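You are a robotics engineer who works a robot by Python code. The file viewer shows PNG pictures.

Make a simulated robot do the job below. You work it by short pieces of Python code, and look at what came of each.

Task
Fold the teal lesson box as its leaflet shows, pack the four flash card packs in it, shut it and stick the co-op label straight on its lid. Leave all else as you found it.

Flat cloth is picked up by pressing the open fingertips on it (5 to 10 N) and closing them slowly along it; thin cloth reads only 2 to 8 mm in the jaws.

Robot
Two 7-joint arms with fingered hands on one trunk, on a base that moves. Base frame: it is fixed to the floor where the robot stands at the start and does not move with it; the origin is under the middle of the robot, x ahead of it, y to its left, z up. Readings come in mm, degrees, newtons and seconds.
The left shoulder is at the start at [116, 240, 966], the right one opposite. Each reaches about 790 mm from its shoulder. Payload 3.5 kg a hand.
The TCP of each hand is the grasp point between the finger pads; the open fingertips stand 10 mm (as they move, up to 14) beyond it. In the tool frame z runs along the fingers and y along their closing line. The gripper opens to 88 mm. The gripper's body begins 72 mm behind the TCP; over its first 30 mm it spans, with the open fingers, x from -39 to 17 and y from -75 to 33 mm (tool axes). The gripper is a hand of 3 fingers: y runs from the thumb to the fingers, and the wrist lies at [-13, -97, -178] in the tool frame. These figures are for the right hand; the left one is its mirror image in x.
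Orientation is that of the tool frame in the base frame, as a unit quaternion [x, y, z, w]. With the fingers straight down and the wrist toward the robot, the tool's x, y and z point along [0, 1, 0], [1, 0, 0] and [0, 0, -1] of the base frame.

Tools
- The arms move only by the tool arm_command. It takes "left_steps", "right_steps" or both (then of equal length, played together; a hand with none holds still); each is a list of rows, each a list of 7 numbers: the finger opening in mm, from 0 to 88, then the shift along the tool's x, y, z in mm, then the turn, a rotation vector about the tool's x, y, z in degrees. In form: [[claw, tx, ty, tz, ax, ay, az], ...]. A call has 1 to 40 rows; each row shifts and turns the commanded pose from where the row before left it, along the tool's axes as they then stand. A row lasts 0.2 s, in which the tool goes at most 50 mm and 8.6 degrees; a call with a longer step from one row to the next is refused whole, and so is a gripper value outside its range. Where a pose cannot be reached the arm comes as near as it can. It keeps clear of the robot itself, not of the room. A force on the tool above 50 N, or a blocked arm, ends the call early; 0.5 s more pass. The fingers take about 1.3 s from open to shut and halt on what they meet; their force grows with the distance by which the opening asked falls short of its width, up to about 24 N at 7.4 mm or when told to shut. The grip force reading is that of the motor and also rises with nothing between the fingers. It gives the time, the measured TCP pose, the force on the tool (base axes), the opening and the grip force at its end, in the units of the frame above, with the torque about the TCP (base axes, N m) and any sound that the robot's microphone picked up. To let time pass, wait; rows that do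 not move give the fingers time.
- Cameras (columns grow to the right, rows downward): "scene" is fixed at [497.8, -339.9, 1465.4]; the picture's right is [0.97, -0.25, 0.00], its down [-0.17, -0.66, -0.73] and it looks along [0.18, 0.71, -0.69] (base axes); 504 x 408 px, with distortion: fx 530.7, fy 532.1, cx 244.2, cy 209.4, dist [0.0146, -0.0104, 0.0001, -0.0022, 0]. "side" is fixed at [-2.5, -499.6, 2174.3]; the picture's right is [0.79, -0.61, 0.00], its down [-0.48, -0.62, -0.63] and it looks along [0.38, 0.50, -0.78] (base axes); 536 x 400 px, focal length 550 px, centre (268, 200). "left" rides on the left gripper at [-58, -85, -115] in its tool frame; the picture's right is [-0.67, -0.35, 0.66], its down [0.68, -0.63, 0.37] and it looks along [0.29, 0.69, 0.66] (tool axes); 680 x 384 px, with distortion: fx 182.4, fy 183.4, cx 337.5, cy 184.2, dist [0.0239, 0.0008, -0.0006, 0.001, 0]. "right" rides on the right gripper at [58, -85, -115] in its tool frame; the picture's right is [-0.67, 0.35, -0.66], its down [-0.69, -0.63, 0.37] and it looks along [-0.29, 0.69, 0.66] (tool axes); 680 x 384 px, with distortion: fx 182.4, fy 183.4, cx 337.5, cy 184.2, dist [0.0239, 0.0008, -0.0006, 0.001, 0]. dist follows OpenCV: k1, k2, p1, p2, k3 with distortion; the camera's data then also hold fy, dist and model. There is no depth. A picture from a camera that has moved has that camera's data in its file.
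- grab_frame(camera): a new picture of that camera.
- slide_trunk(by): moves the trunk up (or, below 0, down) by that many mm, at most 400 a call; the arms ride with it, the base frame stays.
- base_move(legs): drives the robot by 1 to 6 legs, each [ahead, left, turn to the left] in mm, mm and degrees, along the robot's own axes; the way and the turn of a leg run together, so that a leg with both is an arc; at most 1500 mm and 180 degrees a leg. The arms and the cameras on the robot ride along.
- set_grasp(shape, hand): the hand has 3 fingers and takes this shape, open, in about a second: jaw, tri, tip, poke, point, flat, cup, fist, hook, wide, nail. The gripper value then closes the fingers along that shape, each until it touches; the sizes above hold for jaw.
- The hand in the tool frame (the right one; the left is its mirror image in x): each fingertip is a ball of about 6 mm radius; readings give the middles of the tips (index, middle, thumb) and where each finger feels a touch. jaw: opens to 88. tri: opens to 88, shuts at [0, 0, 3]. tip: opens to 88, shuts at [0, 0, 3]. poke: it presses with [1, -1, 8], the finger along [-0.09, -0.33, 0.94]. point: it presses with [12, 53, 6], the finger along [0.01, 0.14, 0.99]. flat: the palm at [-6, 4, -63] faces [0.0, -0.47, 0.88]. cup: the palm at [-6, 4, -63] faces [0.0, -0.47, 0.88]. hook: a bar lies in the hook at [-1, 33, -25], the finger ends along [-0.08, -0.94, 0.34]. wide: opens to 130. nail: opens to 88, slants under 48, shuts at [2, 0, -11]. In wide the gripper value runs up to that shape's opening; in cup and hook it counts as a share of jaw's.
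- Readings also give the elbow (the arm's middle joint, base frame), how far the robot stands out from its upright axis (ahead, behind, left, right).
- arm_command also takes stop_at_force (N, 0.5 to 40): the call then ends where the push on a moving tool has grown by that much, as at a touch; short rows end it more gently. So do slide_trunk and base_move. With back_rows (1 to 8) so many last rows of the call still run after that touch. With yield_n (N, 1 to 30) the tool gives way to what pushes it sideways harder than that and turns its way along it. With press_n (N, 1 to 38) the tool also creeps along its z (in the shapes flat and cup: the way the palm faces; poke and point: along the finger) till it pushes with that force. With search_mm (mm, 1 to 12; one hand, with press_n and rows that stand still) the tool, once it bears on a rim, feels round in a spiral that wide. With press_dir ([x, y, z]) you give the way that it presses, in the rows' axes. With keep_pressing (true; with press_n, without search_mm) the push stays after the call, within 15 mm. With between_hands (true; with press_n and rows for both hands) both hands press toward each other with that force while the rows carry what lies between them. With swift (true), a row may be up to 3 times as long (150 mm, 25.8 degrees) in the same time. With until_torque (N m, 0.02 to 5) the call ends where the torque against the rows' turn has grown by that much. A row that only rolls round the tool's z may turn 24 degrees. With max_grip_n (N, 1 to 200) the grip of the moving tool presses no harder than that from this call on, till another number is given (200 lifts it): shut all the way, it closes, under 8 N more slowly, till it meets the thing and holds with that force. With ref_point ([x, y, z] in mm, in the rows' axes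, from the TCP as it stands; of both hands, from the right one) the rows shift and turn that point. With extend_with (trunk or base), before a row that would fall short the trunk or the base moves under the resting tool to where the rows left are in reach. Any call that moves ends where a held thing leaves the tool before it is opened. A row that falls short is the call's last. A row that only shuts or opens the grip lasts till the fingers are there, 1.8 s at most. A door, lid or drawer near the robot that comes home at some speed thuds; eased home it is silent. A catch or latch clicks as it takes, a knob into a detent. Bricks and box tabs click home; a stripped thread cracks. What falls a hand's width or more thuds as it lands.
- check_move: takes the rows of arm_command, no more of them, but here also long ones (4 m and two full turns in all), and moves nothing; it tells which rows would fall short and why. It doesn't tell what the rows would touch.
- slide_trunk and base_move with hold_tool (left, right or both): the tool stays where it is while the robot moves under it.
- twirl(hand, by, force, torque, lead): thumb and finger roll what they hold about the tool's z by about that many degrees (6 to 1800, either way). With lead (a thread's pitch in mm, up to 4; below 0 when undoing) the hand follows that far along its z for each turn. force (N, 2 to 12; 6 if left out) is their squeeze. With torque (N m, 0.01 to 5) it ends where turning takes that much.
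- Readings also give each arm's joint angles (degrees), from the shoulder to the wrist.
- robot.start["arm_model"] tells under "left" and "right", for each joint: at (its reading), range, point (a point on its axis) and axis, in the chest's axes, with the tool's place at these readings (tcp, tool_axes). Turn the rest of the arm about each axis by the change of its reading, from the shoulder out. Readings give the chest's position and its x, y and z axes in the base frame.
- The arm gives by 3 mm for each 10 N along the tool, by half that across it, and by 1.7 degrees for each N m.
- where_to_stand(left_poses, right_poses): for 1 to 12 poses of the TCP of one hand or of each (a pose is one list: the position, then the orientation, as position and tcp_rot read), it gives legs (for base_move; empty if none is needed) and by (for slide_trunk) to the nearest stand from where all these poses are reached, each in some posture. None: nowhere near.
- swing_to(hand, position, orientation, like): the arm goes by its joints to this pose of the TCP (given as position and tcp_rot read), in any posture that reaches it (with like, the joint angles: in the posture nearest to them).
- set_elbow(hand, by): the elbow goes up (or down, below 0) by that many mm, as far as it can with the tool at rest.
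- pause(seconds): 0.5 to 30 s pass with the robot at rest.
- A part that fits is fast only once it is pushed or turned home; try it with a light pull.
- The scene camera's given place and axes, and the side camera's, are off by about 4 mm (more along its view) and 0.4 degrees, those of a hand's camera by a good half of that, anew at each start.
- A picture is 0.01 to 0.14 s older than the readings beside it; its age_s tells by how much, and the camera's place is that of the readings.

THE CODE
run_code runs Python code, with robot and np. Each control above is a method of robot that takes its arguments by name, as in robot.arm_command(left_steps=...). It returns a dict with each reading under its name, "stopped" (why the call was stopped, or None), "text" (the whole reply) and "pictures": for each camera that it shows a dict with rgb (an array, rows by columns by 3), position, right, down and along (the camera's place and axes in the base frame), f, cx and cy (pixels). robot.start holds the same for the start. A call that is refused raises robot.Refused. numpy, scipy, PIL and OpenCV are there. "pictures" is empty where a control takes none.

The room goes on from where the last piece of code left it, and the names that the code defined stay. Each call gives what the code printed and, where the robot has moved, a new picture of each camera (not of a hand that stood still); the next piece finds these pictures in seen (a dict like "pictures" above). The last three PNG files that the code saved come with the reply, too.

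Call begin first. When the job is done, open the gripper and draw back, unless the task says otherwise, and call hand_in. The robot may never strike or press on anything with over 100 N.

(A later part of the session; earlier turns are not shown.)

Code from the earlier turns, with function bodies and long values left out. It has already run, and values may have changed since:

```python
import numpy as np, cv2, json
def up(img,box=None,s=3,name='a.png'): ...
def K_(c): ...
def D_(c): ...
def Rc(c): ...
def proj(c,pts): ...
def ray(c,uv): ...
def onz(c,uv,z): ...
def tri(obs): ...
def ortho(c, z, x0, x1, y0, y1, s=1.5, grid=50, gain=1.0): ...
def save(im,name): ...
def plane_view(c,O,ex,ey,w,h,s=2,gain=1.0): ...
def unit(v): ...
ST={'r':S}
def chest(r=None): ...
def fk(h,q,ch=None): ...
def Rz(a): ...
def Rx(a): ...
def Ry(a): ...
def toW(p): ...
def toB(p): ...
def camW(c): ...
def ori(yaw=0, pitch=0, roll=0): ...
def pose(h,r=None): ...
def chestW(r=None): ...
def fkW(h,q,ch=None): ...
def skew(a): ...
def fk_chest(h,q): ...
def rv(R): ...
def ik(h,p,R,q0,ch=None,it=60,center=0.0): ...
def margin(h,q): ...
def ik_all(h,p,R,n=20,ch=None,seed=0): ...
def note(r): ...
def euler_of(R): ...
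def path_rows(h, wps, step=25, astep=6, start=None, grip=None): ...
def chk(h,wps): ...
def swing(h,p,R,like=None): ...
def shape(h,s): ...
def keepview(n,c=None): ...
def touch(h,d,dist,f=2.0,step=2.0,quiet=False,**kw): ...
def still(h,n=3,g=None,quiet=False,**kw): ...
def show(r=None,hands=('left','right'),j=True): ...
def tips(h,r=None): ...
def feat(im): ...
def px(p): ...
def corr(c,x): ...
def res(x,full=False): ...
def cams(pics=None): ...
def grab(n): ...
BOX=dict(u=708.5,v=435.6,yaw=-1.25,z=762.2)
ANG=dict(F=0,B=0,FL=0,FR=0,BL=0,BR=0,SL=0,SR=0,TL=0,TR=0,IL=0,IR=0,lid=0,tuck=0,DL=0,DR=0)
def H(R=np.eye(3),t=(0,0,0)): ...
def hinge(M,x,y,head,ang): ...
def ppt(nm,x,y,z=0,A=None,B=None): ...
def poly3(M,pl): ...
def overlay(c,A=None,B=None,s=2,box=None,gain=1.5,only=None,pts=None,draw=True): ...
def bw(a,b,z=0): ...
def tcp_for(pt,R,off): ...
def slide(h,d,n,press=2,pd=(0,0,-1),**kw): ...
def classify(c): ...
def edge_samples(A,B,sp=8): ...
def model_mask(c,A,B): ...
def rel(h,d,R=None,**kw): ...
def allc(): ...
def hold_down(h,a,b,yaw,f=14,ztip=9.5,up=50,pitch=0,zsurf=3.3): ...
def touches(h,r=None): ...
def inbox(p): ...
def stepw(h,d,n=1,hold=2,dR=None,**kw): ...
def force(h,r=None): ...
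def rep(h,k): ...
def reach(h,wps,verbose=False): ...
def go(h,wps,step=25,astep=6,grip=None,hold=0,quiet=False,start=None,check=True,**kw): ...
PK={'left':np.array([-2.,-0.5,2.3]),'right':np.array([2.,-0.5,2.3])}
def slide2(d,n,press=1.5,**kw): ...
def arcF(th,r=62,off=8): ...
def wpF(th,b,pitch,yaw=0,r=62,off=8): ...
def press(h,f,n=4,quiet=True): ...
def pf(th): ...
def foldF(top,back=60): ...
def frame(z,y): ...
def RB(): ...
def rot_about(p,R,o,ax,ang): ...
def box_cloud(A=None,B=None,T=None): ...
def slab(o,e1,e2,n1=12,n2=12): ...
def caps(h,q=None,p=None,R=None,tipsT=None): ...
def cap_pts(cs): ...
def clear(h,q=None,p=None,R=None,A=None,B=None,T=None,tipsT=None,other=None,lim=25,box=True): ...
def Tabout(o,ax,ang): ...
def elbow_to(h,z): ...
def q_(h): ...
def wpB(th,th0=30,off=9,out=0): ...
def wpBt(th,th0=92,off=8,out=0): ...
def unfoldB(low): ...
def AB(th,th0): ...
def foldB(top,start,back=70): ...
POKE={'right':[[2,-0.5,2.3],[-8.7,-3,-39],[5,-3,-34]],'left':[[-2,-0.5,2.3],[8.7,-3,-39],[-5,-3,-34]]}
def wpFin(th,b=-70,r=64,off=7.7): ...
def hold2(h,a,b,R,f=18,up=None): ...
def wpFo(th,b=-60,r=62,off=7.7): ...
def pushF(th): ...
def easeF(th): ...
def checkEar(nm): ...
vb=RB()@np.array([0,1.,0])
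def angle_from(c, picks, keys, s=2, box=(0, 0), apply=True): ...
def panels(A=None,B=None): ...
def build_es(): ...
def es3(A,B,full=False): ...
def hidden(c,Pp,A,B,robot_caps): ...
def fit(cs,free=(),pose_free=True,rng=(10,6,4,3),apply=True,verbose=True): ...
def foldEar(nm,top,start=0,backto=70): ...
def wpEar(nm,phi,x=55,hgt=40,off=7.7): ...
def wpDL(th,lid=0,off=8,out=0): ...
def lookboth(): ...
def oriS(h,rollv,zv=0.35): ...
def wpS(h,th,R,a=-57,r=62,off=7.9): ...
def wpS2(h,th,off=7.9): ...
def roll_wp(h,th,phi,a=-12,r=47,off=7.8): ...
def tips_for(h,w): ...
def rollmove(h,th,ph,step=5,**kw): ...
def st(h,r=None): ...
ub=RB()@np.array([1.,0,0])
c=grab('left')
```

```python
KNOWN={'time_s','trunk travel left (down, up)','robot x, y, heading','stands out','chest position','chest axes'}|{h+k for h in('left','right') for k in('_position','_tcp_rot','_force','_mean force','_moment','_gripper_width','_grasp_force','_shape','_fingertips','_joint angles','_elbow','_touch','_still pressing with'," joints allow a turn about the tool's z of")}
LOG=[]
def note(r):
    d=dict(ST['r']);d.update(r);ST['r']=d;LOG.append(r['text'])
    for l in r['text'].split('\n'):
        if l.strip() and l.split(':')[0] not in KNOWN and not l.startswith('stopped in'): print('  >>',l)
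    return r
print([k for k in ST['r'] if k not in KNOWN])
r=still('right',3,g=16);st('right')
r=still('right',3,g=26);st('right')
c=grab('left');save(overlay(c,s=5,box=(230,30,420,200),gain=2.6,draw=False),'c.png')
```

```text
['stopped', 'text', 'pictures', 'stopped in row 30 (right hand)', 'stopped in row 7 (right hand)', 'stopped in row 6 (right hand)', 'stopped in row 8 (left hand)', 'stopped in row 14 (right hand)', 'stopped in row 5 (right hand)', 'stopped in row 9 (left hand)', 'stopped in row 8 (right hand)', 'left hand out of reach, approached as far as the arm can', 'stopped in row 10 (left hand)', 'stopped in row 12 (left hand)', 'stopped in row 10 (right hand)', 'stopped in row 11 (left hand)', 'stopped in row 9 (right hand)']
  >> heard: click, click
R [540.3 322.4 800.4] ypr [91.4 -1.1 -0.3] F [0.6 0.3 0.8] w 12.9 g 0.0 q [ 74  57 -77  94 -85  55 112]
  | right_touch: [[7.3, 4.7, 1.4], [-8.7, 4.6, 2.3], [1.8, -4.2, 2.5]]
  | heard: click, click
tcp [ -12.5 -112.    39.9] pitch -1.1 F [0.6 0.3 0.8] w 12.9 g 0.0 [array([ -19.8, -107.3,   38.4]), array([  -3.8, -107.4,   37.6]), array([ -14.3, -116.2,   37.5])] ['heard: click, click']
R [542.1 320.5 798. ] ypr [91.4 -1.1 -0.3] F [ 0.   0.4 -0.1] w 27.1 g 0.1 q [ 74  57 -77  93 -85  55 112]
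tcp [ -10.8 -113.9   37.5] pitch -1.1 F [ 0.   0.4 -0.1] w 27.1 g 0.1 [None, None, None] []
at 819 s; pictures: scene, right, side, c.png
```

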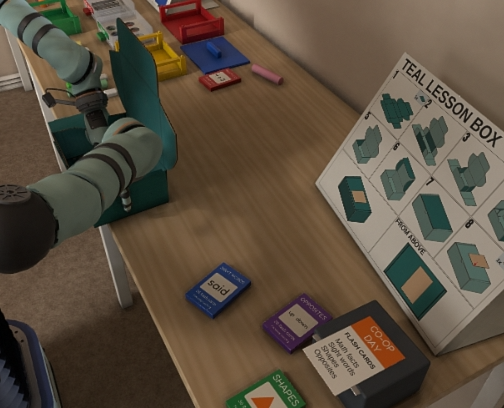

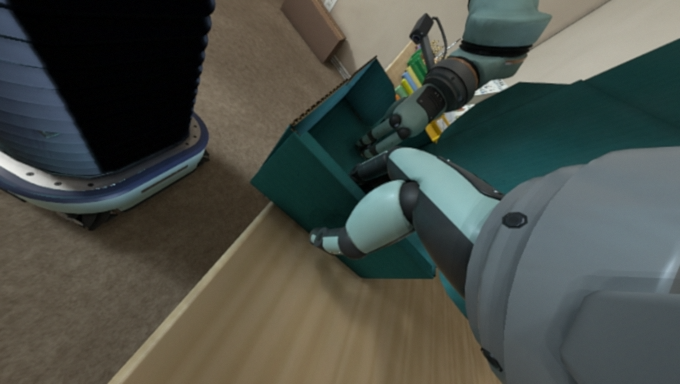

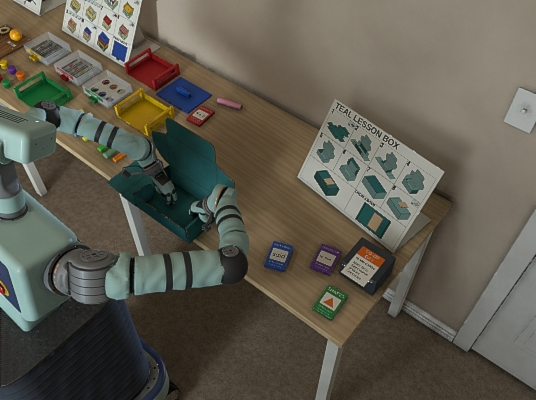

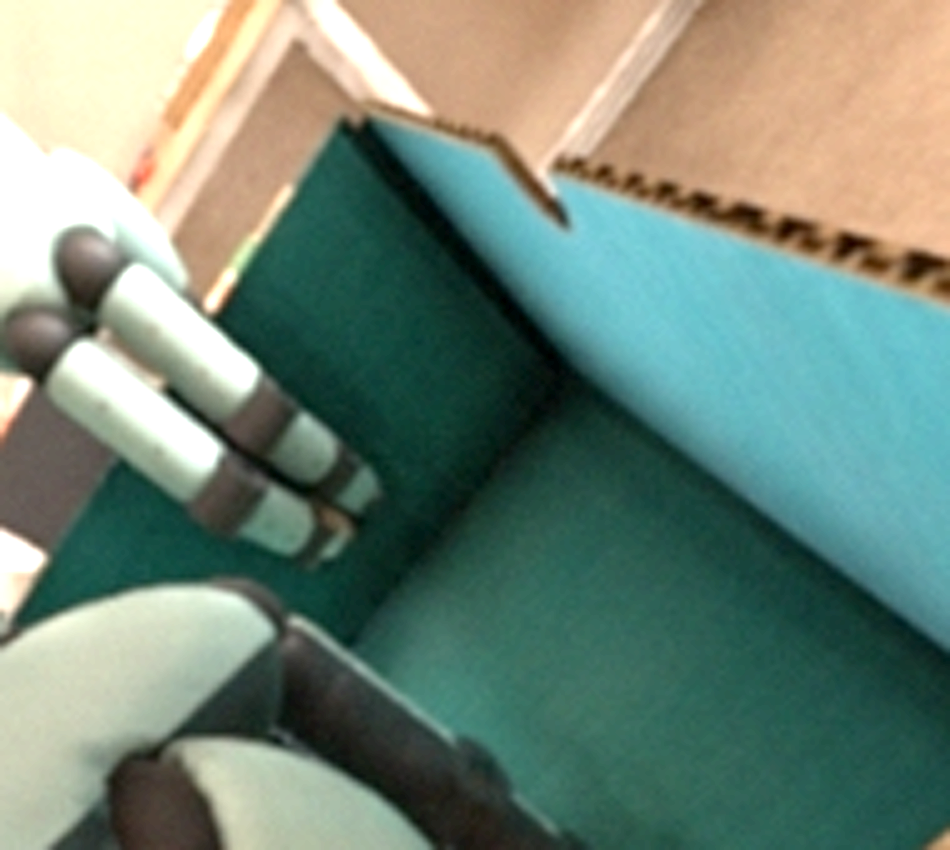

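```python
ANG.update(SR=90,TR=90,IR=90,FR=90,BR=90)
rel('right',(0,0,85),quiet=True,step=12)
p,R=pose('left');go('left',[(p+[-6,0,15],R),(p+[-10,0,125],R),(bw(-10,170,150),ori(-75,5)),(bw(25,160,135),ori(-60,-5))],step=20,quiet=True)
shape('left','poke')
RHR=ori(90+BOX['yaw'],3)
go('right',[(bw(-8,-42,125),RHR,0)],quiet=True)
hold2('right',-5,-42,RHR,22)
ANG['BL']=82;cs=allc();fit(cs,['F','B','FL','BL'],rng=(6,4,3))
print(clear('right',q_('right'),*pose('right')))
save(overlay(cs[0],s=3,box=(220,0,620,380)),'a.png')
checkEar('BL')
```

```text
[[-0.6, 3.4, 3.8], [8.5, -3.6, -37.7], [-9.9, 1.2, -31.8]] 0.0
R [545.6 394.9 768.9] ypr [91.4  3.  -0. ] F [-1.   3.  15.6] w 0.1 g 24.2 q [ 72  45 -77  86 -86  51 114]
  | right_touch: [[6.7, -4.4, 2.5], -, -]
fit u 551.1(0.3) v 435.4(0.1) yaw 1.0(0.1) F 85.3(0.3) B 86.3(0.1) FL 91.1(0.8) BL 80.3(0.4) n [149, 99, 179, 211] med 0.63
{'flange': ('IR', 18), 'palm': ('IR', 18), 'cam': ('SR', 21), 'fing': ('base', 0), 'fing_table': 2, 'thumb': ('base', 2), 'thumb_table': 5}
BL -15 [ 47.  49. -49.  72. 141. -32.   1.] 0 {'fing': ('BL', 14), 'thumb': ('BL', -1)}
BL 0 [ 42.  48. -41.  76. 131. -34.   8.] 0 {'fing': ('BL', 0), 'thumb': ('BL', 6)}
BL 30 [ 37.  52. -41.  87. 119. -25.  18.] 0 {'fing': ('BL', 0), 'thumb': ('BL', 10)}
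BL 60 [ 40.  59. -54.  97. 100.  -9.  35.] 0 {'fing': ('BL', 0), 'thumb': ('BL', 16)}
BL 90 [ 62.  63. -87. 102. 116.  17.  22.] 0 {'fing': ('BL', 0), 'thumb': ('FL', 22)}
BL 122 [ 70.  59. -96. 102. 124.  26.  14.] 0 {'palm': ('DL', 22), 'fing': ('BL', 0), 'thumb': ('FL', -8)}
at 835 s; pictures: scene, right, left, side, a.png
```

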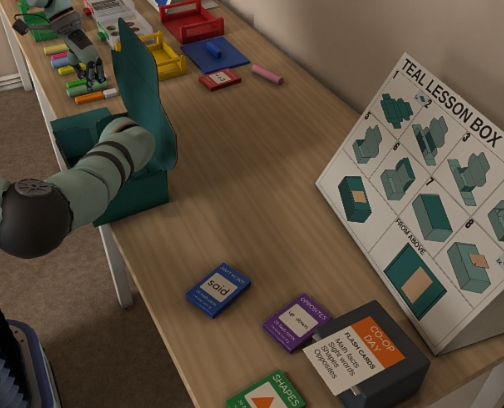

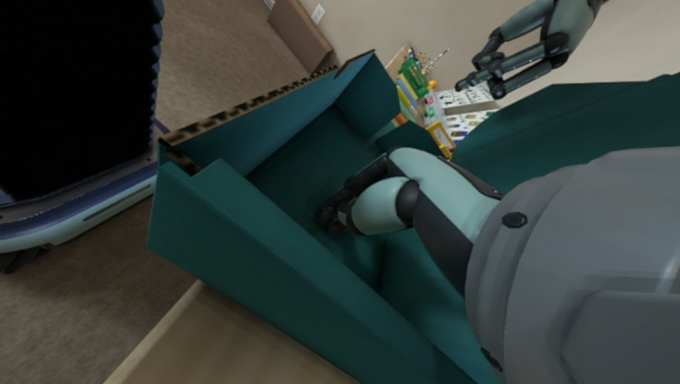

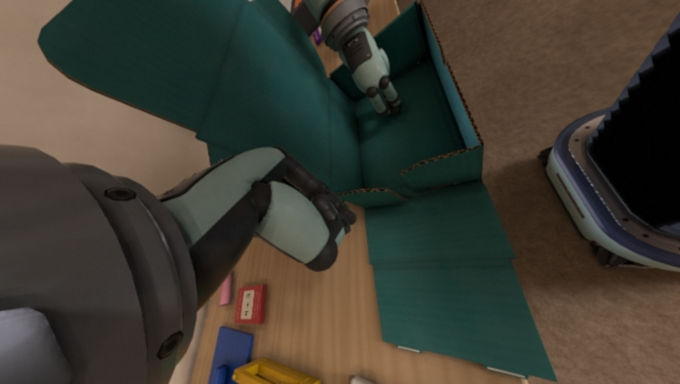

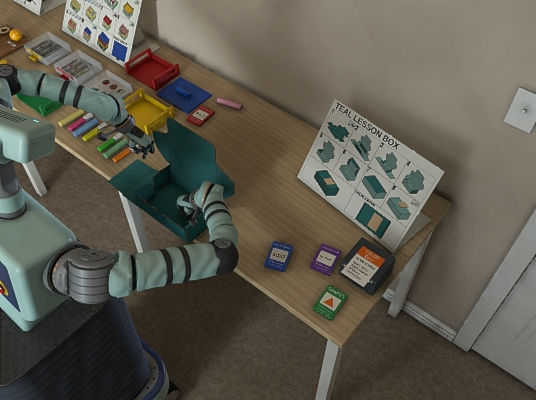

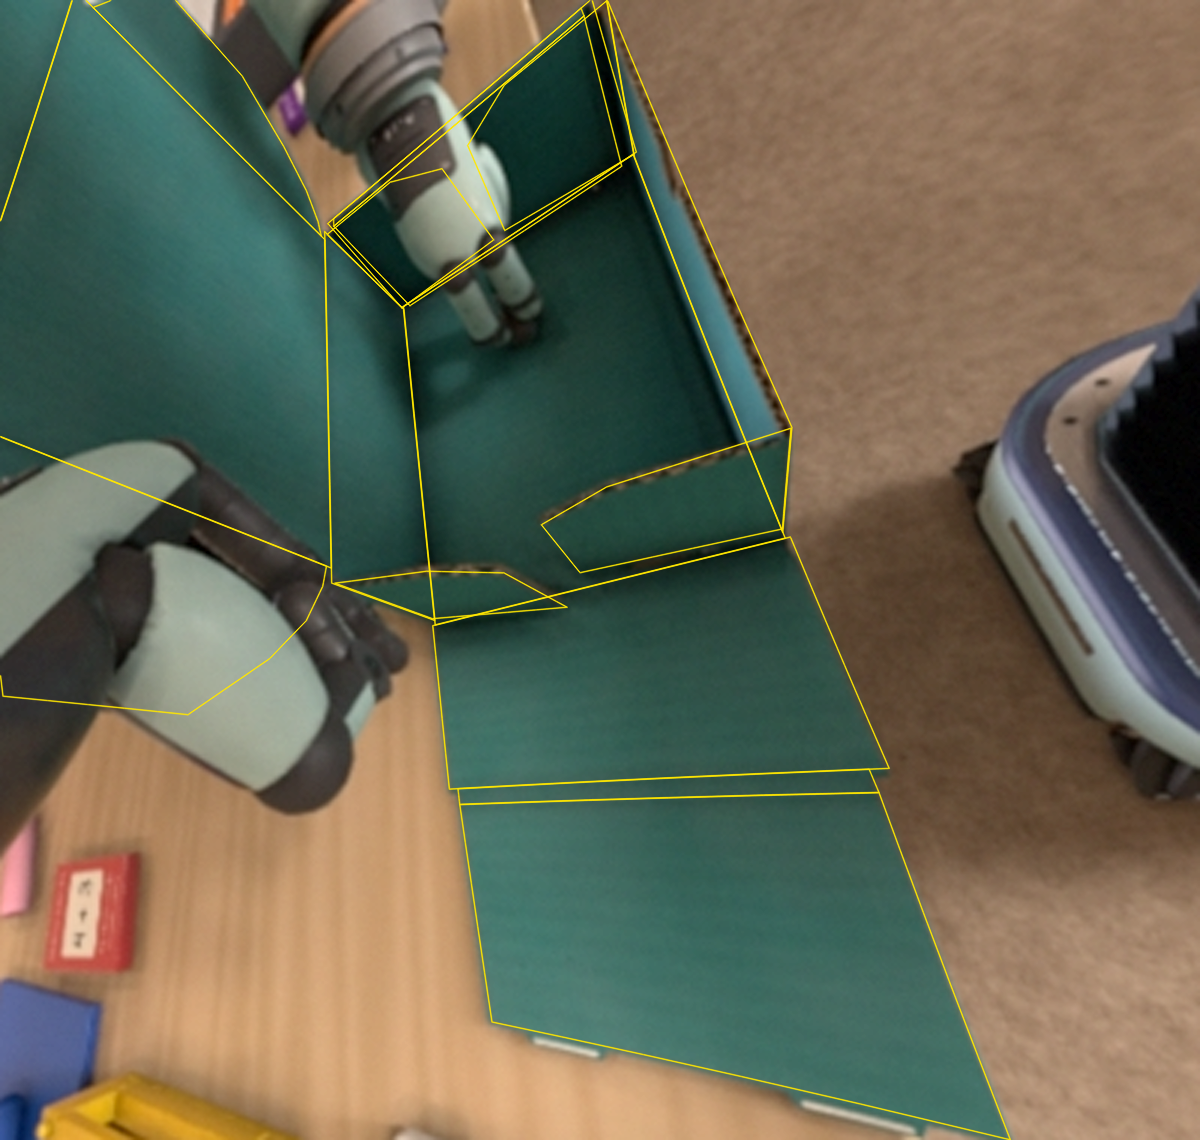

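```python
def wpBL(phi): 
    R=RB()@frame((-0.03,-1,-0.6),(1,0,0));return tcp_for(ppt('BL',49,-46,-7.7,{'BL':phi}),R,PK['left']),R
print(clear('left',None,*wpBL(126),A={'BL':126},tipsT=POKE['left']))
p2,R2=wpBL(65)
go('left',[(bw(10,200,130),R2),(p2+vb*30+[0,0,15],R2),(p2,R2)],step=20,quiet=True)
go('left',[wpBL(t) for t in(80,95,110,126)],step=6,hold=3,quiet=True);st('left')
go('left',[wpBL(t) for t in(110,90,68)],step=8,quiet=True)
p,R=pose('left');go('left',[(p+vb*40+[0,0,25],R),(bw(0,190,130),ori(-70,20)),(bw(25,160,135),ori(-60,-5))],step=20,quiet=True)
ANG['BL']=89;cs=allc();fit(cs,['F','B','FL','BL'],rng=(8,6,4,3))
save(overlay(cs[0],s=3,box=(220,0,620,380)),'a.png')
RSd=oriS('left',0)
W_=[(bw(-75,260,120),ori(-60,30)),(bw(-135,200,60),RSd),wpS('left',-8,RSd,-100),wpS('left',-8,RSd,-57),wpS2('left',45),wpS2('left',90)]
print(reach('left',W_,True));chk('left',W_)
```

```text
{'palm': ('DL', 8), 'fing': ('BL', 0), 'thumb': ('FL', 1)}
tcp [33.2 89.7 49.1] pitch -0.7 F [-0.3  0.5 -0.2] w 0.0 g 0.0 [array([36.4, 80.4, 47.6]), None, None] []
fit u 550.7(0.3) v 435.1(0.1) yaw 1.0(0.1) F 85.8(0.3) B 86.1(0.1) FL 91.7(0.8) BL 93.4(0.6) n [150, 97, 176, 208] med 0.62
    [471.1 693.8 880.5] q [  7  79 -14 118 139 -34 -58] err 0.0 elbow [ 145.6  980.  1041.7] wrist [395.7 849.8 986.1]
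    [412.2 632.7 820.5] q [ -17    7   10  121  121  -77 -152] err 0.0 elbow [ -8.6 726.8 834.5] wrist [273.6 780.5 833.3]
    [445.3 608.4 747.7] q [  -9   -5   14  103  118  -87 -161] err 0.0 elbow [ 38.6 670.1 817.2] wrist [306.8 756.2 760.5]
    [488.3 609.1 747.7] q [  -1   -5   17   97  115  -87 -159] err 0.0 elbow [ 80.2 670.9 810.2] wrist [349.7 756.9 760.5]
    [497.7 599.2 802.5] q [   9    8   13   95  130 -103 -142] err 0.0 elbow [137.5 735.2 813. ] wrist [420.2 786.4 815.2]
    [498.5 557.9 826.2] q [  12    7    9   98  128 -104 -137] err 0.0 elbow [153. 724. 813.] wrist [437.8 751.2 838.9]
(np.float64(5.848160220144794e-11), array([  12.3,    6.8,    9.4,   98.2,  128. , -103.8, -136.5]))
every row is in reach
left fingertips at the last pose, as now bent (base frame): [[373.0, 650.0, 824.0], [339.0, 675.0, 833.0], [344.0, 672.0, 820.0]]
at 850 s; pictures: scene, left, side, a.png
```

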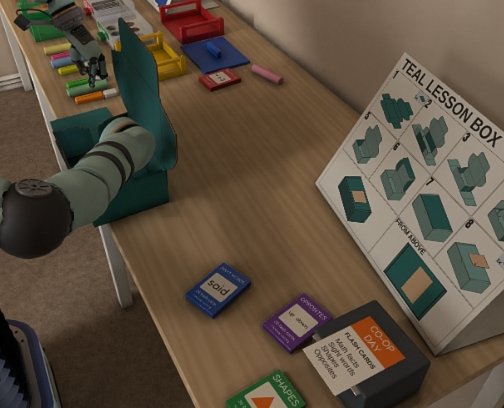

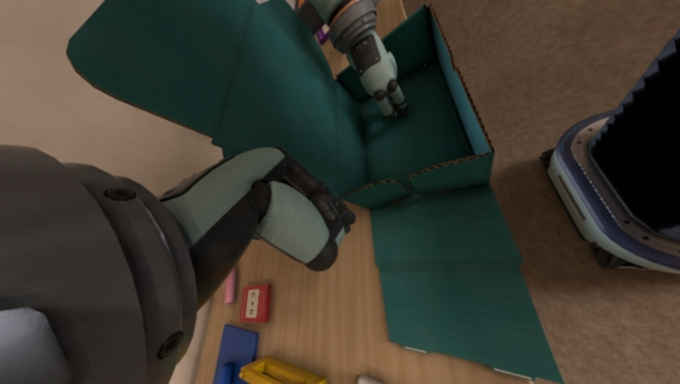

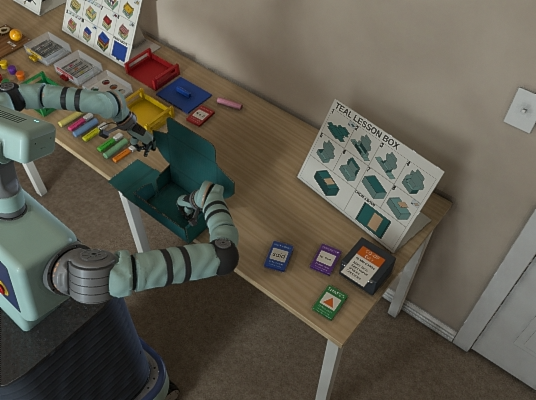

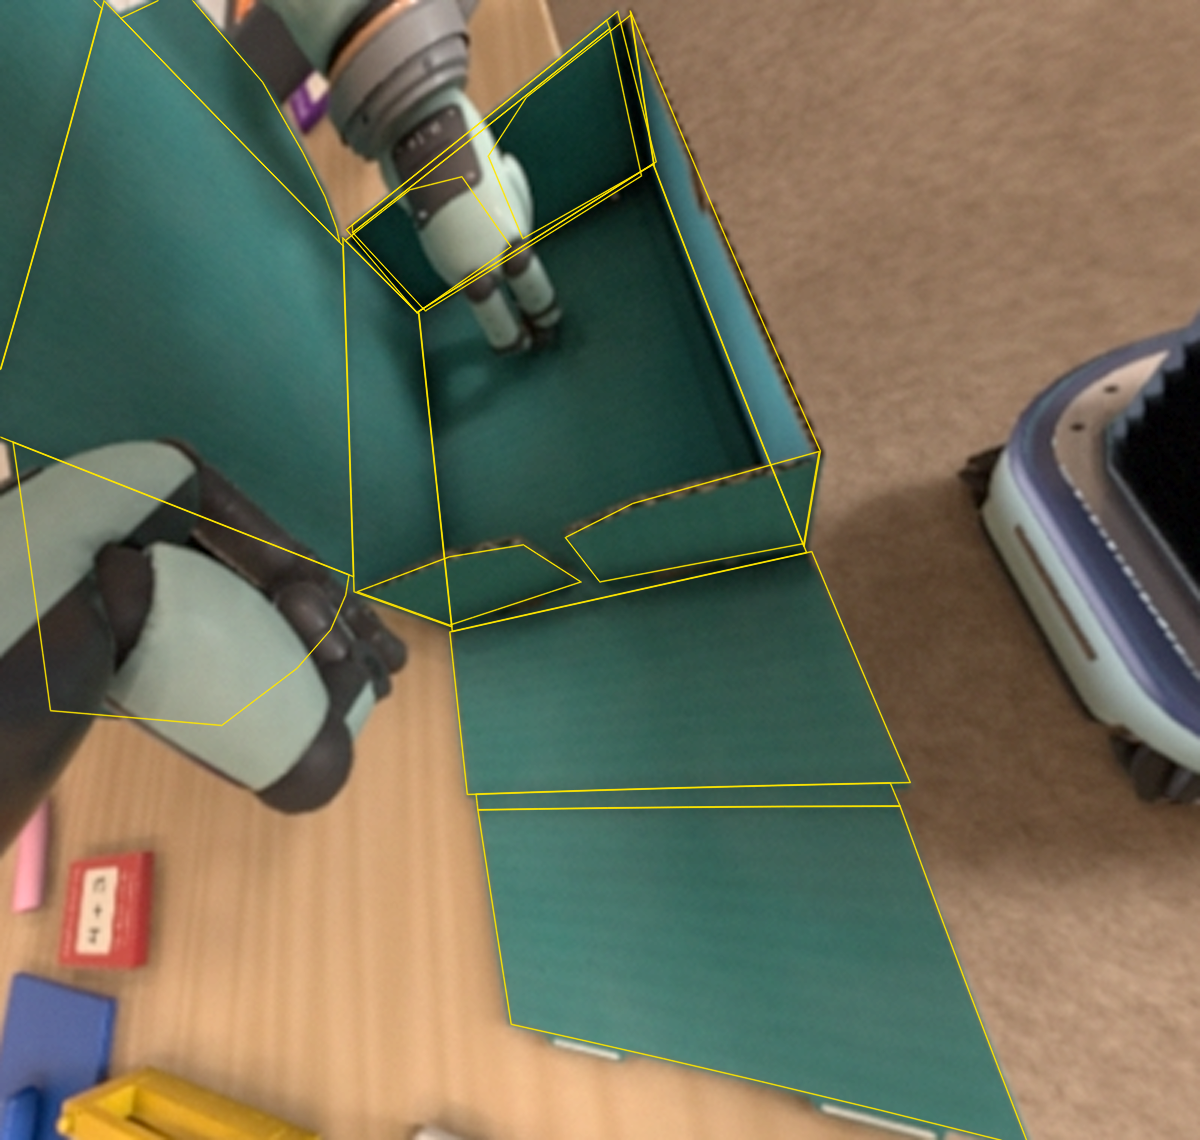

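```python
def wpS2(h,th,off=7.9):
    return wpS(h,th,oriS(h,0,np.interp(th,[0,60],[0.35,0.75])),np.interp(th,[10,40],[-60,-53]),62,off)
go('left',[(bw(-75,260,120),ori(-60,30)),(bw(-135,200,60),RSd),wpS('left',-8,RSd,-100)],step=20,quiet=True);show(hands=('left',))
go('left',[wpS('left',-8,RSd,-60)],step=5,stop_at_force=2,quiet=True);rep('left',0)
for th in(0,10,25,45,65,80,86,89):
    go('left',[wpS2('left',th)],step=5,hold=2,quiet=True);print(th,end=' ');rep('left',0)
    if np.linalg.norm(force('left'))>5: break
ANG['SL']=88;cs=allc();fit(cs,['SL','TL'],rng=(10,6,4,3))
go('left',[wpS2('left',70),wpS2('left',45)],step=8,quiet=True)
p,R=pose('left');go('left',[(p+[-50,20,10],R),(bw(-125,260,110),ori(-75,30,35)),(bw(-80,290,150),ori(-60,20))],step=20,quiet=True);show(hands=('left',))
shape('left','jaw')
ANG.update(SL=61,TL=0);cs=allc();fit(cs,['SL','F','B'],rng=(10,6,4,3))
```

```text
L [445.1 610.1 748. ] ypr [-108.4    0.7   90.2] F [-0.5 -0.2 -0.3] w 0.0 g 0.0 q [ -11   11    1  103  125  -67 -171]
  | right_touch: [[4.7, -5.1, 3.0], -, -]
tip [-58.6 174.4 -15.2] tcp [-60.6 174.8 -13.2] F [ 0.   0.2 -0.1] w 0.0 touch None 
0 tip [-61.2 176.6  -5.3] tcp [-63.2 176.9  -3.3] F [ 0.3 -0.2  0. ] w 0.0 touch None 
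10 tip [-59.1 175.8   3.1] tcp [-62.1 177.3   5.2] F [ 0.2  0.6 -1.2] w 0.0 touch [-58.8 173.2   8. ] 
25 tip [-58.3 172.2  21.3] tcp [-60.5 174.6  23. ] F [-0.7  0.4 -2.6] w 0.0 touch [-54.4 167.8  25.5] 
45 tip [-52.8 163.7  40.6] tcp [-54.5 165.2  42.1] F [-0.7  1.3 -2. ] w 0.0 touch [-56.3 158.4  44. ] 
65 tip [-54.4 149.6  53.5] tcp [-55.4 149.1  56.3] F [-0.3  1.3 -1.1] w 0.0 touch [-56.8 143.4  57.6] 
80 tip [-50.6 133.1  61.2] tcp [-53.8 132.5  63.6] F [ 0.4  1.2 -0.7] w 0.0 touch [-48.1 127.6  62. ] 
86 tip [-54.5 125.5  62.9] tcp [-56.3 128.3  65. ] F [ 0.6  1.2 -0.4] w 0.0 touch [-50.9 120.   61. ] 
89 tip [-53.7 122.2  64.1] tcp [-54.2 124.1  66.1] F [-1.2  3.5  0.7] w 0.0 touch [-54.6 116.4  62.3] 
fit u 550.9(0.1) v 434.5(0.2) yaw 0.9(0.1) SL 92.2(0.5) TL -2.0(1.1) n [116, 80, 179, 196] med 0.47
L [463.9 722.1 911.2] ypr [-59.9  20.5   0.3] F [0.3 0.3 0. ] w 0.0 g 0.0 q [  3  84  -3 121 131 -44 -38]
  | right_touch: [[5.1, -5.5, 2.9], -, -]
[[-3.8, 43.2, 3.6], [9.1, 42.3, 3.8], [-1.3, -48.6, 2.3]] 78.7
fit u 552.0(0.3) v 434.8(0.2) yaw 1.3(0.1) SL 55.4(0.2) F 84.1(0.3) B 86.4(0.1) n [203, 99, 186, 216] med 0.55
at 877 s; pictures: scene, left, side
```

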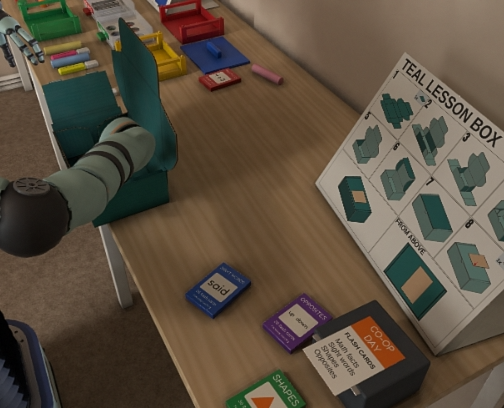

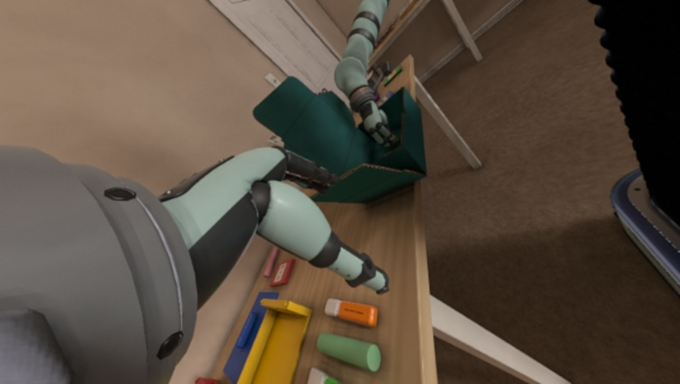

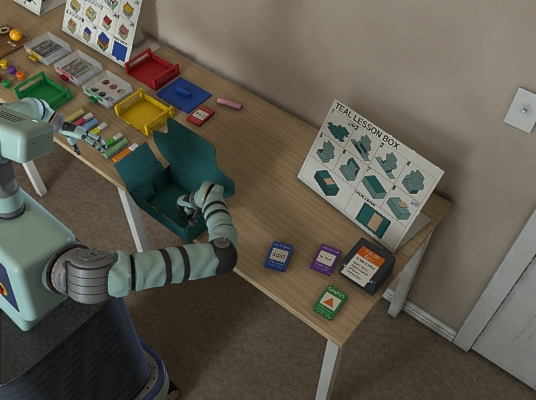

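```python
pS=np.array([500,800,1020.]);RS=ori(-65,20)
go('left',[(pS,RS,70)],quiet=True)
p,R,w,A=roll_wp('left',48,0);q,e=ik('left',p,R,[50,60,-50,82,-50,75,62]);q,e=ik('left',pS,RS,q);print(q,e,q_('left'))
swing('left',pS,RS,q)
assert q_('left')[5]>20
cs=allc();fit(cs,['SL','F','B'],rng=(6,4,3))
p,R,w,A=roll_wp('left',48,0)
go('left',[(p+vb*45+[0,0,60],R,70),(p+vb*22+[0,0,8],R)],step=20,quiet=True);print(clear('left',q_('left'),*pose('left')))
for th,ph in[(52,0),(70,0),(85,0),(90,5),(90,25),(90,45),(90,60),(90,75),(90,90),(90,100),(90,110),(90,120),(90,130),(90,140),(90,150)]:
    r=rollmove('left',th,ph,step=4.5)
    if np.linalg.norm(force('left'))>8: break
c=grab('right');save(overlay(c,s=3,box=(180,0,530,300),gain=2.2,draw=False),'c.png')
```

```text
[ 38.  108.  -34.3 101.6 -34.7  63.   85.5] 0.00037936916650442375 [ 15.8  85.2   9.1 100.9 154.4 -79.9 -30.7]
L [ 500.7  800.7 1019.7] ypr [-65.   20.   -0.2] F [-0.4  0.1  0.1] w 71.7 g 0.0 q [ 35 109 -32 102 -34  62  85]
  | right_touch: [[6.0, -6.1, 2.1], [-5.3, -1.4, -1.3], -]
fit u 551.1(0.3) v 434.2(0.2) yaw 1.2(0.1) SL 55.5(0.2) F 84.9(0.3) B 86.2(0.1) n [185, 109, 189, 215] med 0.51
{}
52 0 F [-0.1  0.1 -0.3] w 71.7 g 0.0 [None, None, None] [] 
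70 0 F [ 0.2 -0.  -0.1] w 71.6 g 0.0 [None, None, None] [] 
85 0 F [ 0.   0.1 -0. ] w 70.2 g 0.0 [None, None, None] [] 
90 5 F [0.  1.1 0.1] w 71.1 g 0.0 [array([-19.3, 111.4, 132.8]), None, None] [] 
90 25 F [0.2 1.8 0.1] w 70.9 g 0.0 [array([-20.2,  92.8, 129.4]), None, None] [] 
90 45 F [0.1 2.7 1.1] w 70.2 g 0.0 [None, array([ -5.7,  78.5, 118.9]), None] [] 
90 60 F [-0.3  1.   1.3] w 71.8 g 0.0 [None, array([ -3.5,  66.3, 113.8]), None] [] 
90 75 F [0.8 0.5 2.3] w 71.2 g 0.1 [None, array([-1.5, 61.6, 98.5]), None] [] 
90 90 F [0.9 0.9 1.6] w 70.1 g 0.0 [None, array([-3.5, 60.1, 87.7]), None] [] 
90 100 F [-0.1  1.3  3.5] w 64.9 g 1.4 [array([-16.9,  63.2,  75.5]), array([-2.3, 63.6, 75.6]), array([-10.6, 116.7,  35.3])] [] 
90 110 F [0.4 0.  0.9] w 57.3 g 2.0 [array([-18.3,  65.9,  70.6]), array([-4.1, 65.9, 70.8]), array([-13.9, 116.5,  38.5])] [] 
90 120 F [-0.7  0.6  2.4] w 51.2 g 0.6 [array([-16.3,  66.4,  60.1]), array([-3.4, 67.1, 61.5]), array([-11.9, 115.4,  36.5])] [] 
90 130 F [0.5 0.8 1.4] w 42.7 g 0.6 [array([-17.5,  73.9,  52.5]), array([-3.7, 73.8, 52.6]), array([-12.7, 117.9,  35.8])] [] 
90 140 F [-1.3 -0.3  2.6] w 42.4 g 0.1 [array([-15.1,  73.8,  46.8]), array([-2.3, 73.3, 47.2]), None] [] 
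90 150 F [0.3 0.1 0.4] w 31.7 g 2.3 [array([-16.6,  85.5,  41.3]), array([-2.9, 85.1, 39.4]), array([-11.6, 118.4,  34.6])] []
at 907 s; pictures: scene, left, side, c.png
```

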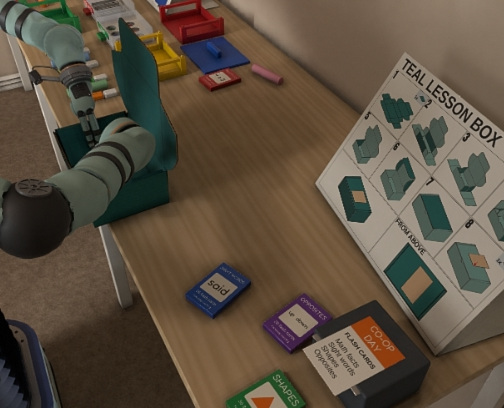

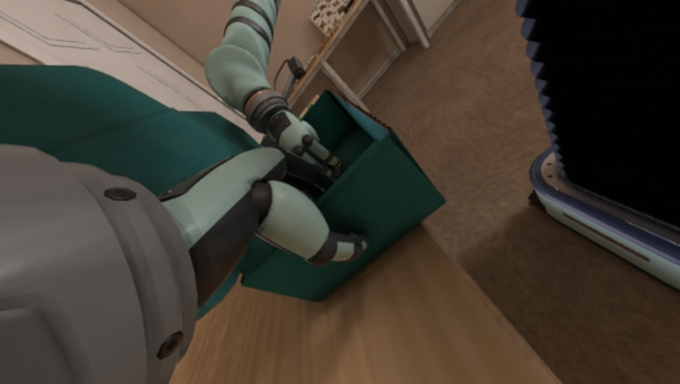

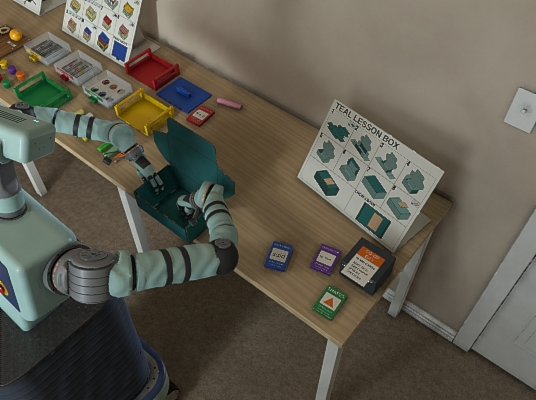

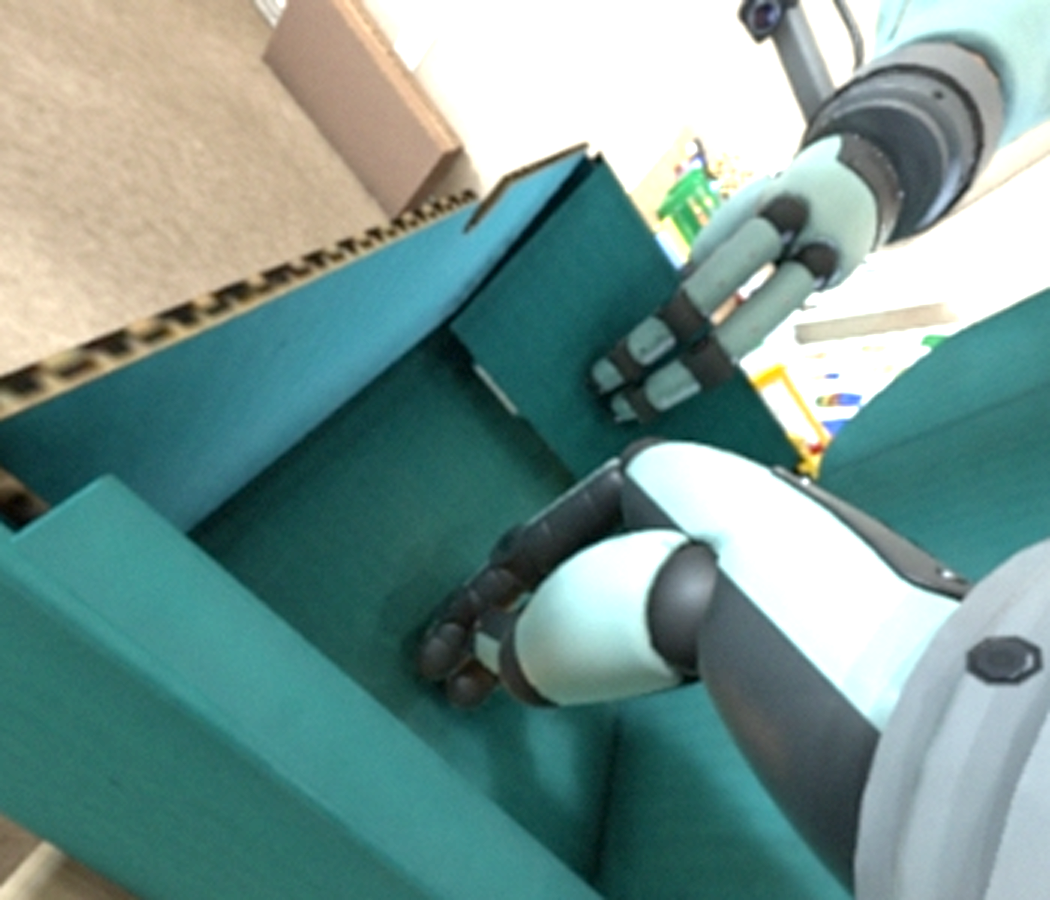

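```python
import inspect
print(BOX, ANG)
st('left'); st('right')
```

```text
{'u': np.float64(551.1397512951946), 'v': np.float64(434.23371468036146), 'yaw': np.float64(1.211462234385044), 'z': 762.2} {'F': np.float64(84.8664332344303), 'B': np.float64(86.17572204419514), 'FL': np.float64(91.65137953671433), 'FR': 90, 'BL': np.float64(93.41204571357991), 'BR': 90, 'SL': 90, 'SR': 90, 'TL': 75.0, 'TR': 90, 'IL': 75.0, 'IR': 90, 'lid': np.float64(0.5883093164236741), 'tuck': 0, 'DL': 0, 'DR': 0}
tcp [-11.6 102.3  40.9] pitch 12.5 F [0.3 0.1 0.4] w 31.7 g 2.3 [array([-16.6,  85.5,  41.3]), array([-2.9, 85.1, 39.4]), array([-11.6, 118.4,  34.6])] []
tcp [ -5.5 -39.4   6.8] pitch 2.9 F [-0.7  3.4 23. ] w 0.1 g 23.5 [array([-10.1, -45.5,   4.3]), array([  0.2, -41.6,   7. ]), None] []
at 907 s; pictures: none, as the robot has not moved
```

```python
rollmove('left',90,160,step=3)
rollmove('left',90,167,step=2)
st('left')
```

```text
90 160 F [ 0.8  2.7 -0.4] w 27.6 g 1.8 [array([-17. ,  87.3,  37.2]), array([-2.8, 87.6, 38.8]), array([-12.1, 116.2,  38.4])] [] 
90 167 F [ 0.5 -0.1  2.5] w 22.0 g 1.7 [array([-17.6,  96.2,  36.1]), array([-3.7, 94.9, 36.2]), array([-13.4, 118. ,  38. ])] [] 
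tcp [-12.5 107.1  40.3] pitch 0.7 F [ 0.5 -0.1  2.5] w 22.0 g 1.7 [array([-17.6,  96.2,  36.1]), array([-3.7, 94.9, 36.2]), array([-13.4, 118. ,  38. ])] []
at 910 s; pictures: scene, left, side
```

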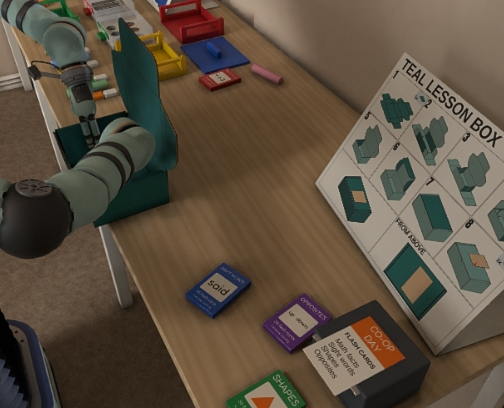

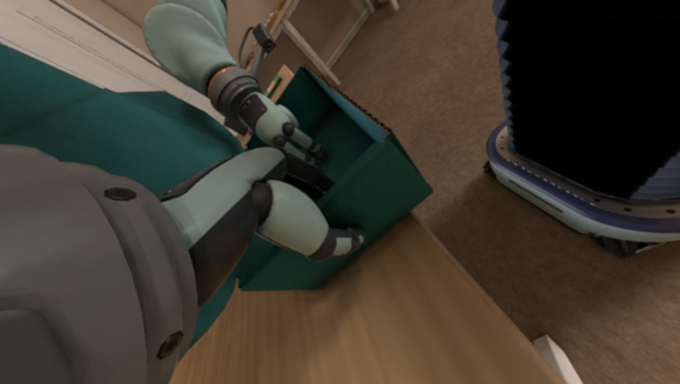

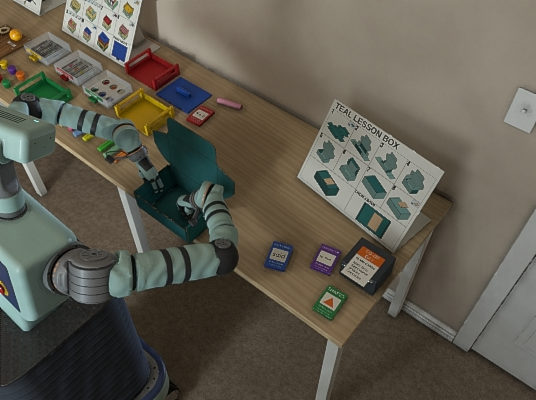

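```python
stepw('left',(0,0,2),1,2);st('left')
r=still('left',3,g=14,quiet=True);st('left')
r=still('left',3,g=0,quiet=True);st('left')
```

```text
tcp [-12.1 107.3  42.1] pitch 0.7 F [ 0.4 -0.9  0.2] w 22.1 g 0.5 [array([-17. ,  95.7,  36.7]), array([-2.3, 95.3, 36.9]), array([-11.9, 117.8,  39.6])] []
tcp [-11.9 107.5  42.5] pitch 0.8 F [-0.7  0.5  0.3] w 16.6 g 11.8 [array([-16.7,  96.2,  38.3]), array([-2.1, 96.5, 37.7]), array([-12.2, 118.2,  40.6])] []
tcp [-13.7 106.1  42.9] pitch 0.8 F [-1.5  1.7  0.1] w 16.3 g 23.7 [array([-15.7,  96.3,  39.8]), array([-4.9, 95.4, 38.6]), array([-12.1, 117.8,  40.8])] []
at 914 s; pictures: scene, left, side
```

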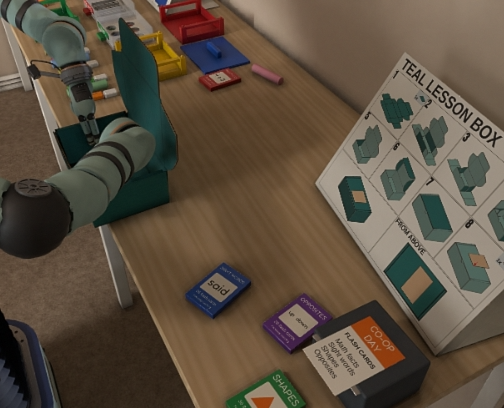

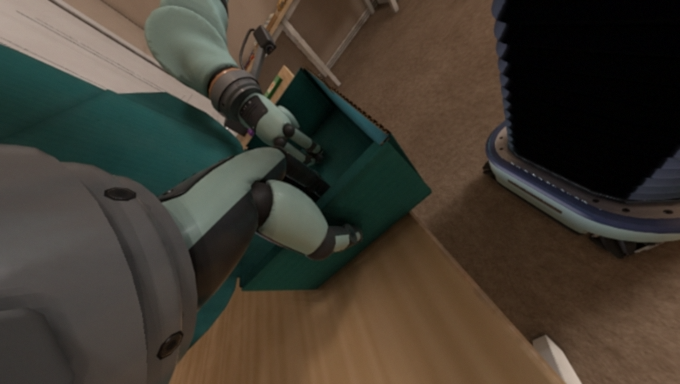

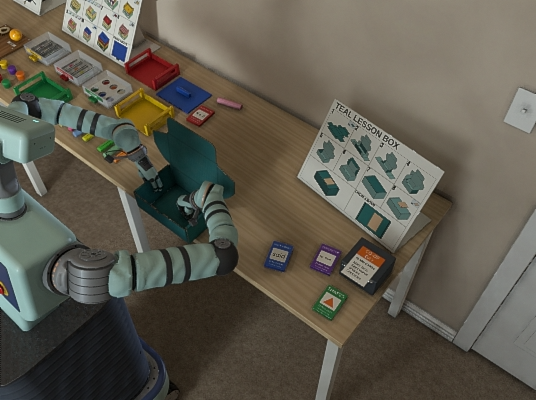

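```python
h='left'
for i in range(3):
    F=np.array(force(h));d=np.array([0,0.25*F[1],0.2*F[2]]);d=np.clip(d,-1.5,1.5)
    r=stepw(h,d,2,3,dR=-ub*3);st(h)
    if r[h+'_gripper_width']<11.5: break
```

```text
tcp [-11.2 108.1  40.8] pitch 3.8 F [-1.5  4.9 -0. ] w 14.0 g 24.3 [array([-15.3, 100.1,  38.3]), array([-0.7, 99.5, 39.6]), array([ -9.7, 117. ,  38. ])] []
tcp [-12.  110.8  42.4] pitch 6.4 F [0.  3.3 0.1] w 13.6 g 24.1 [array([-18.6, 102.8,  40.7]), array([ -1.9, 102.8,  41.4]), array([-10.9, 118.8,  39.3])] []
tcp [-11.2 110.9  41.2] pitch 9.4 F [-0.2  5.2  0. ] w 13.2 g 24.3 [array([-18.1, 104.1,  40.7]), array([ -1.7, 103.3,  40.4]), array([-11.3, 117. ,  39.1])] []
at 919 s; pictures: scene, left, side
```

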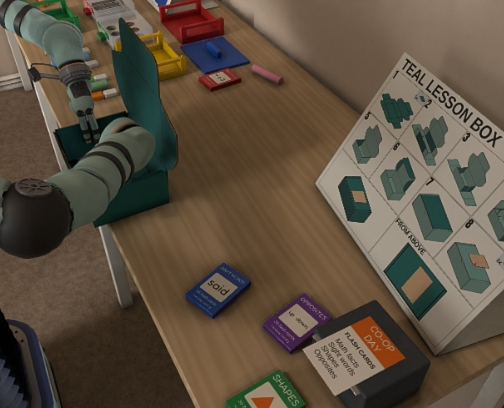

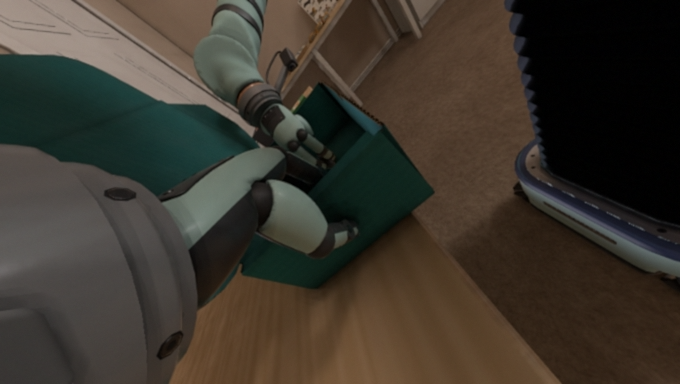

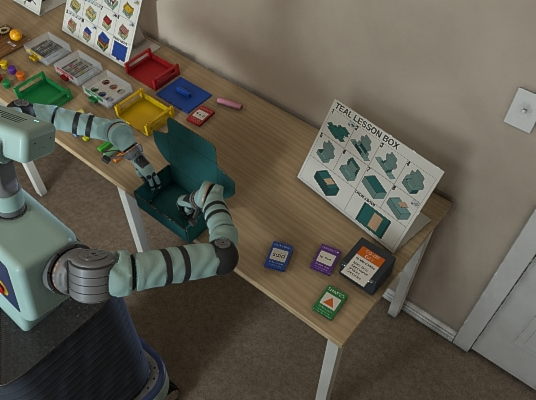

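```python
for i in range(2):
    F=np.array(force(h));d=np.array([0,0.25*F[1],0.2*F[2]]);d=np.clip(d,-1.5,1.5)
    r=stepw(h,d,2,3,dR=-ub*2.5);st(h)
    if r[h+'_gripper_width']<11: break
```

```text
tcp [-11.5 111.8  42.1] pitch 12.0 F [1.9 4.2 0.3] w 8.3 g 24.1 [array([-20.7, 106.7,  41.5]), array([ -1.6, 106.2,  41.8]), array([-11. , 116.2,  39. ])] []
at 920 s; pictures: scene, left, side
```

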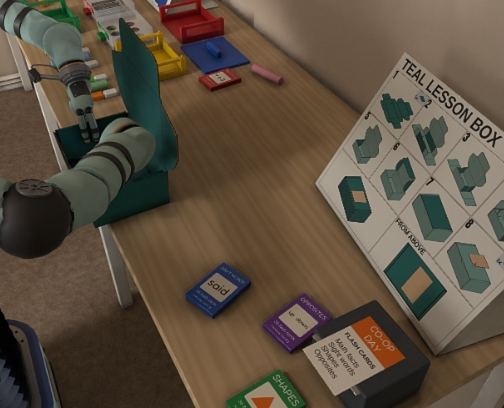

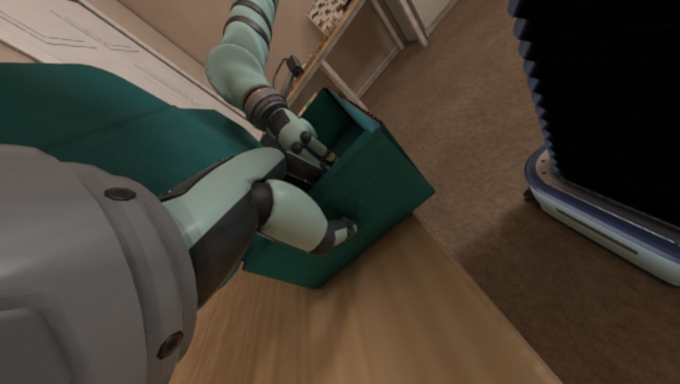

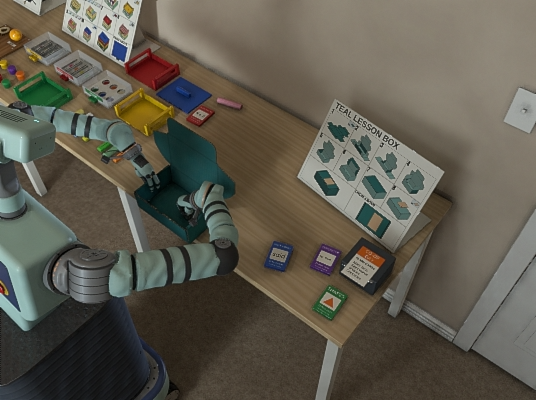

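```python
for i in range(4):
    F=np.array(force(h));d=np.array([0.15*F[0],0.2*F[1]-0.3,0.2*F[2]]);d=np.clip(d,-1.2,1.2)
    r=stepw(h,d,2,3,dR=ub*3);st(h)
r=still(h,4,g=8,quiet=True);st(h)
r=still(h,4,g=16,quiet=True);st(h)
```

```text
tcp [-10.6 111.1  41.3] pitch 9.5 F [1.1 1.9 0.2] w 8.3 g 24.3 [array([-20.3, 105. ,  40.6]), array([ -1.8, 105.8,  40.1]), array([-12.7, 115.9,  38.5])] []
tcp [-11.1 111.   41.4] pitch 6.5 F [1.3 1.7 0. ] w 8.0 g 23.6 [array([-19.1, 105.6,  40.2]), array([ -2.5, 105.8,  39.8]), array([-12.1, 115.5,  40.5])] []
tcp [-11.  110.8  41.2] pitch 3.4 F [-1.   1.  -0.2] w 8.1 g 24.7 [array([-18.3, 106.2,  39.2]), array([ -1.6, 106.3,  39.3]), array([-11.3, 116. ,  40.2])] []
tcp [ -9.6 110.4  41.7] pitch 0.6 F [ 2.1 -0.1  0.3] w 7.6 g 24.5 [array([-17.8, 106.1,  40.4]), array([  0.8, 106.3,  39.8]), array([-10.9, 115.9,  41. ])] []
  >> heard: click, click
tcp [-12.  110.9  42.4] pitch 0.5 F [ 0.8 -0.5  0.3] w 8.6 g 6.5 [array([-17.3, 106.8,  39.4]), array([ -3. , 106.8,  39.1]), array([-12.3, 117. ,  40.9])] ['heard: click, click']
  >> heard: click, click
tcp [-11.7 110.8  42.4] pitch 0.5 F [-0.2  0.2 -0.1] w 18.0 g 0.1 [None, None, None] ['heard: click, click']
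at 927 s; pictures: scene, left, side
```

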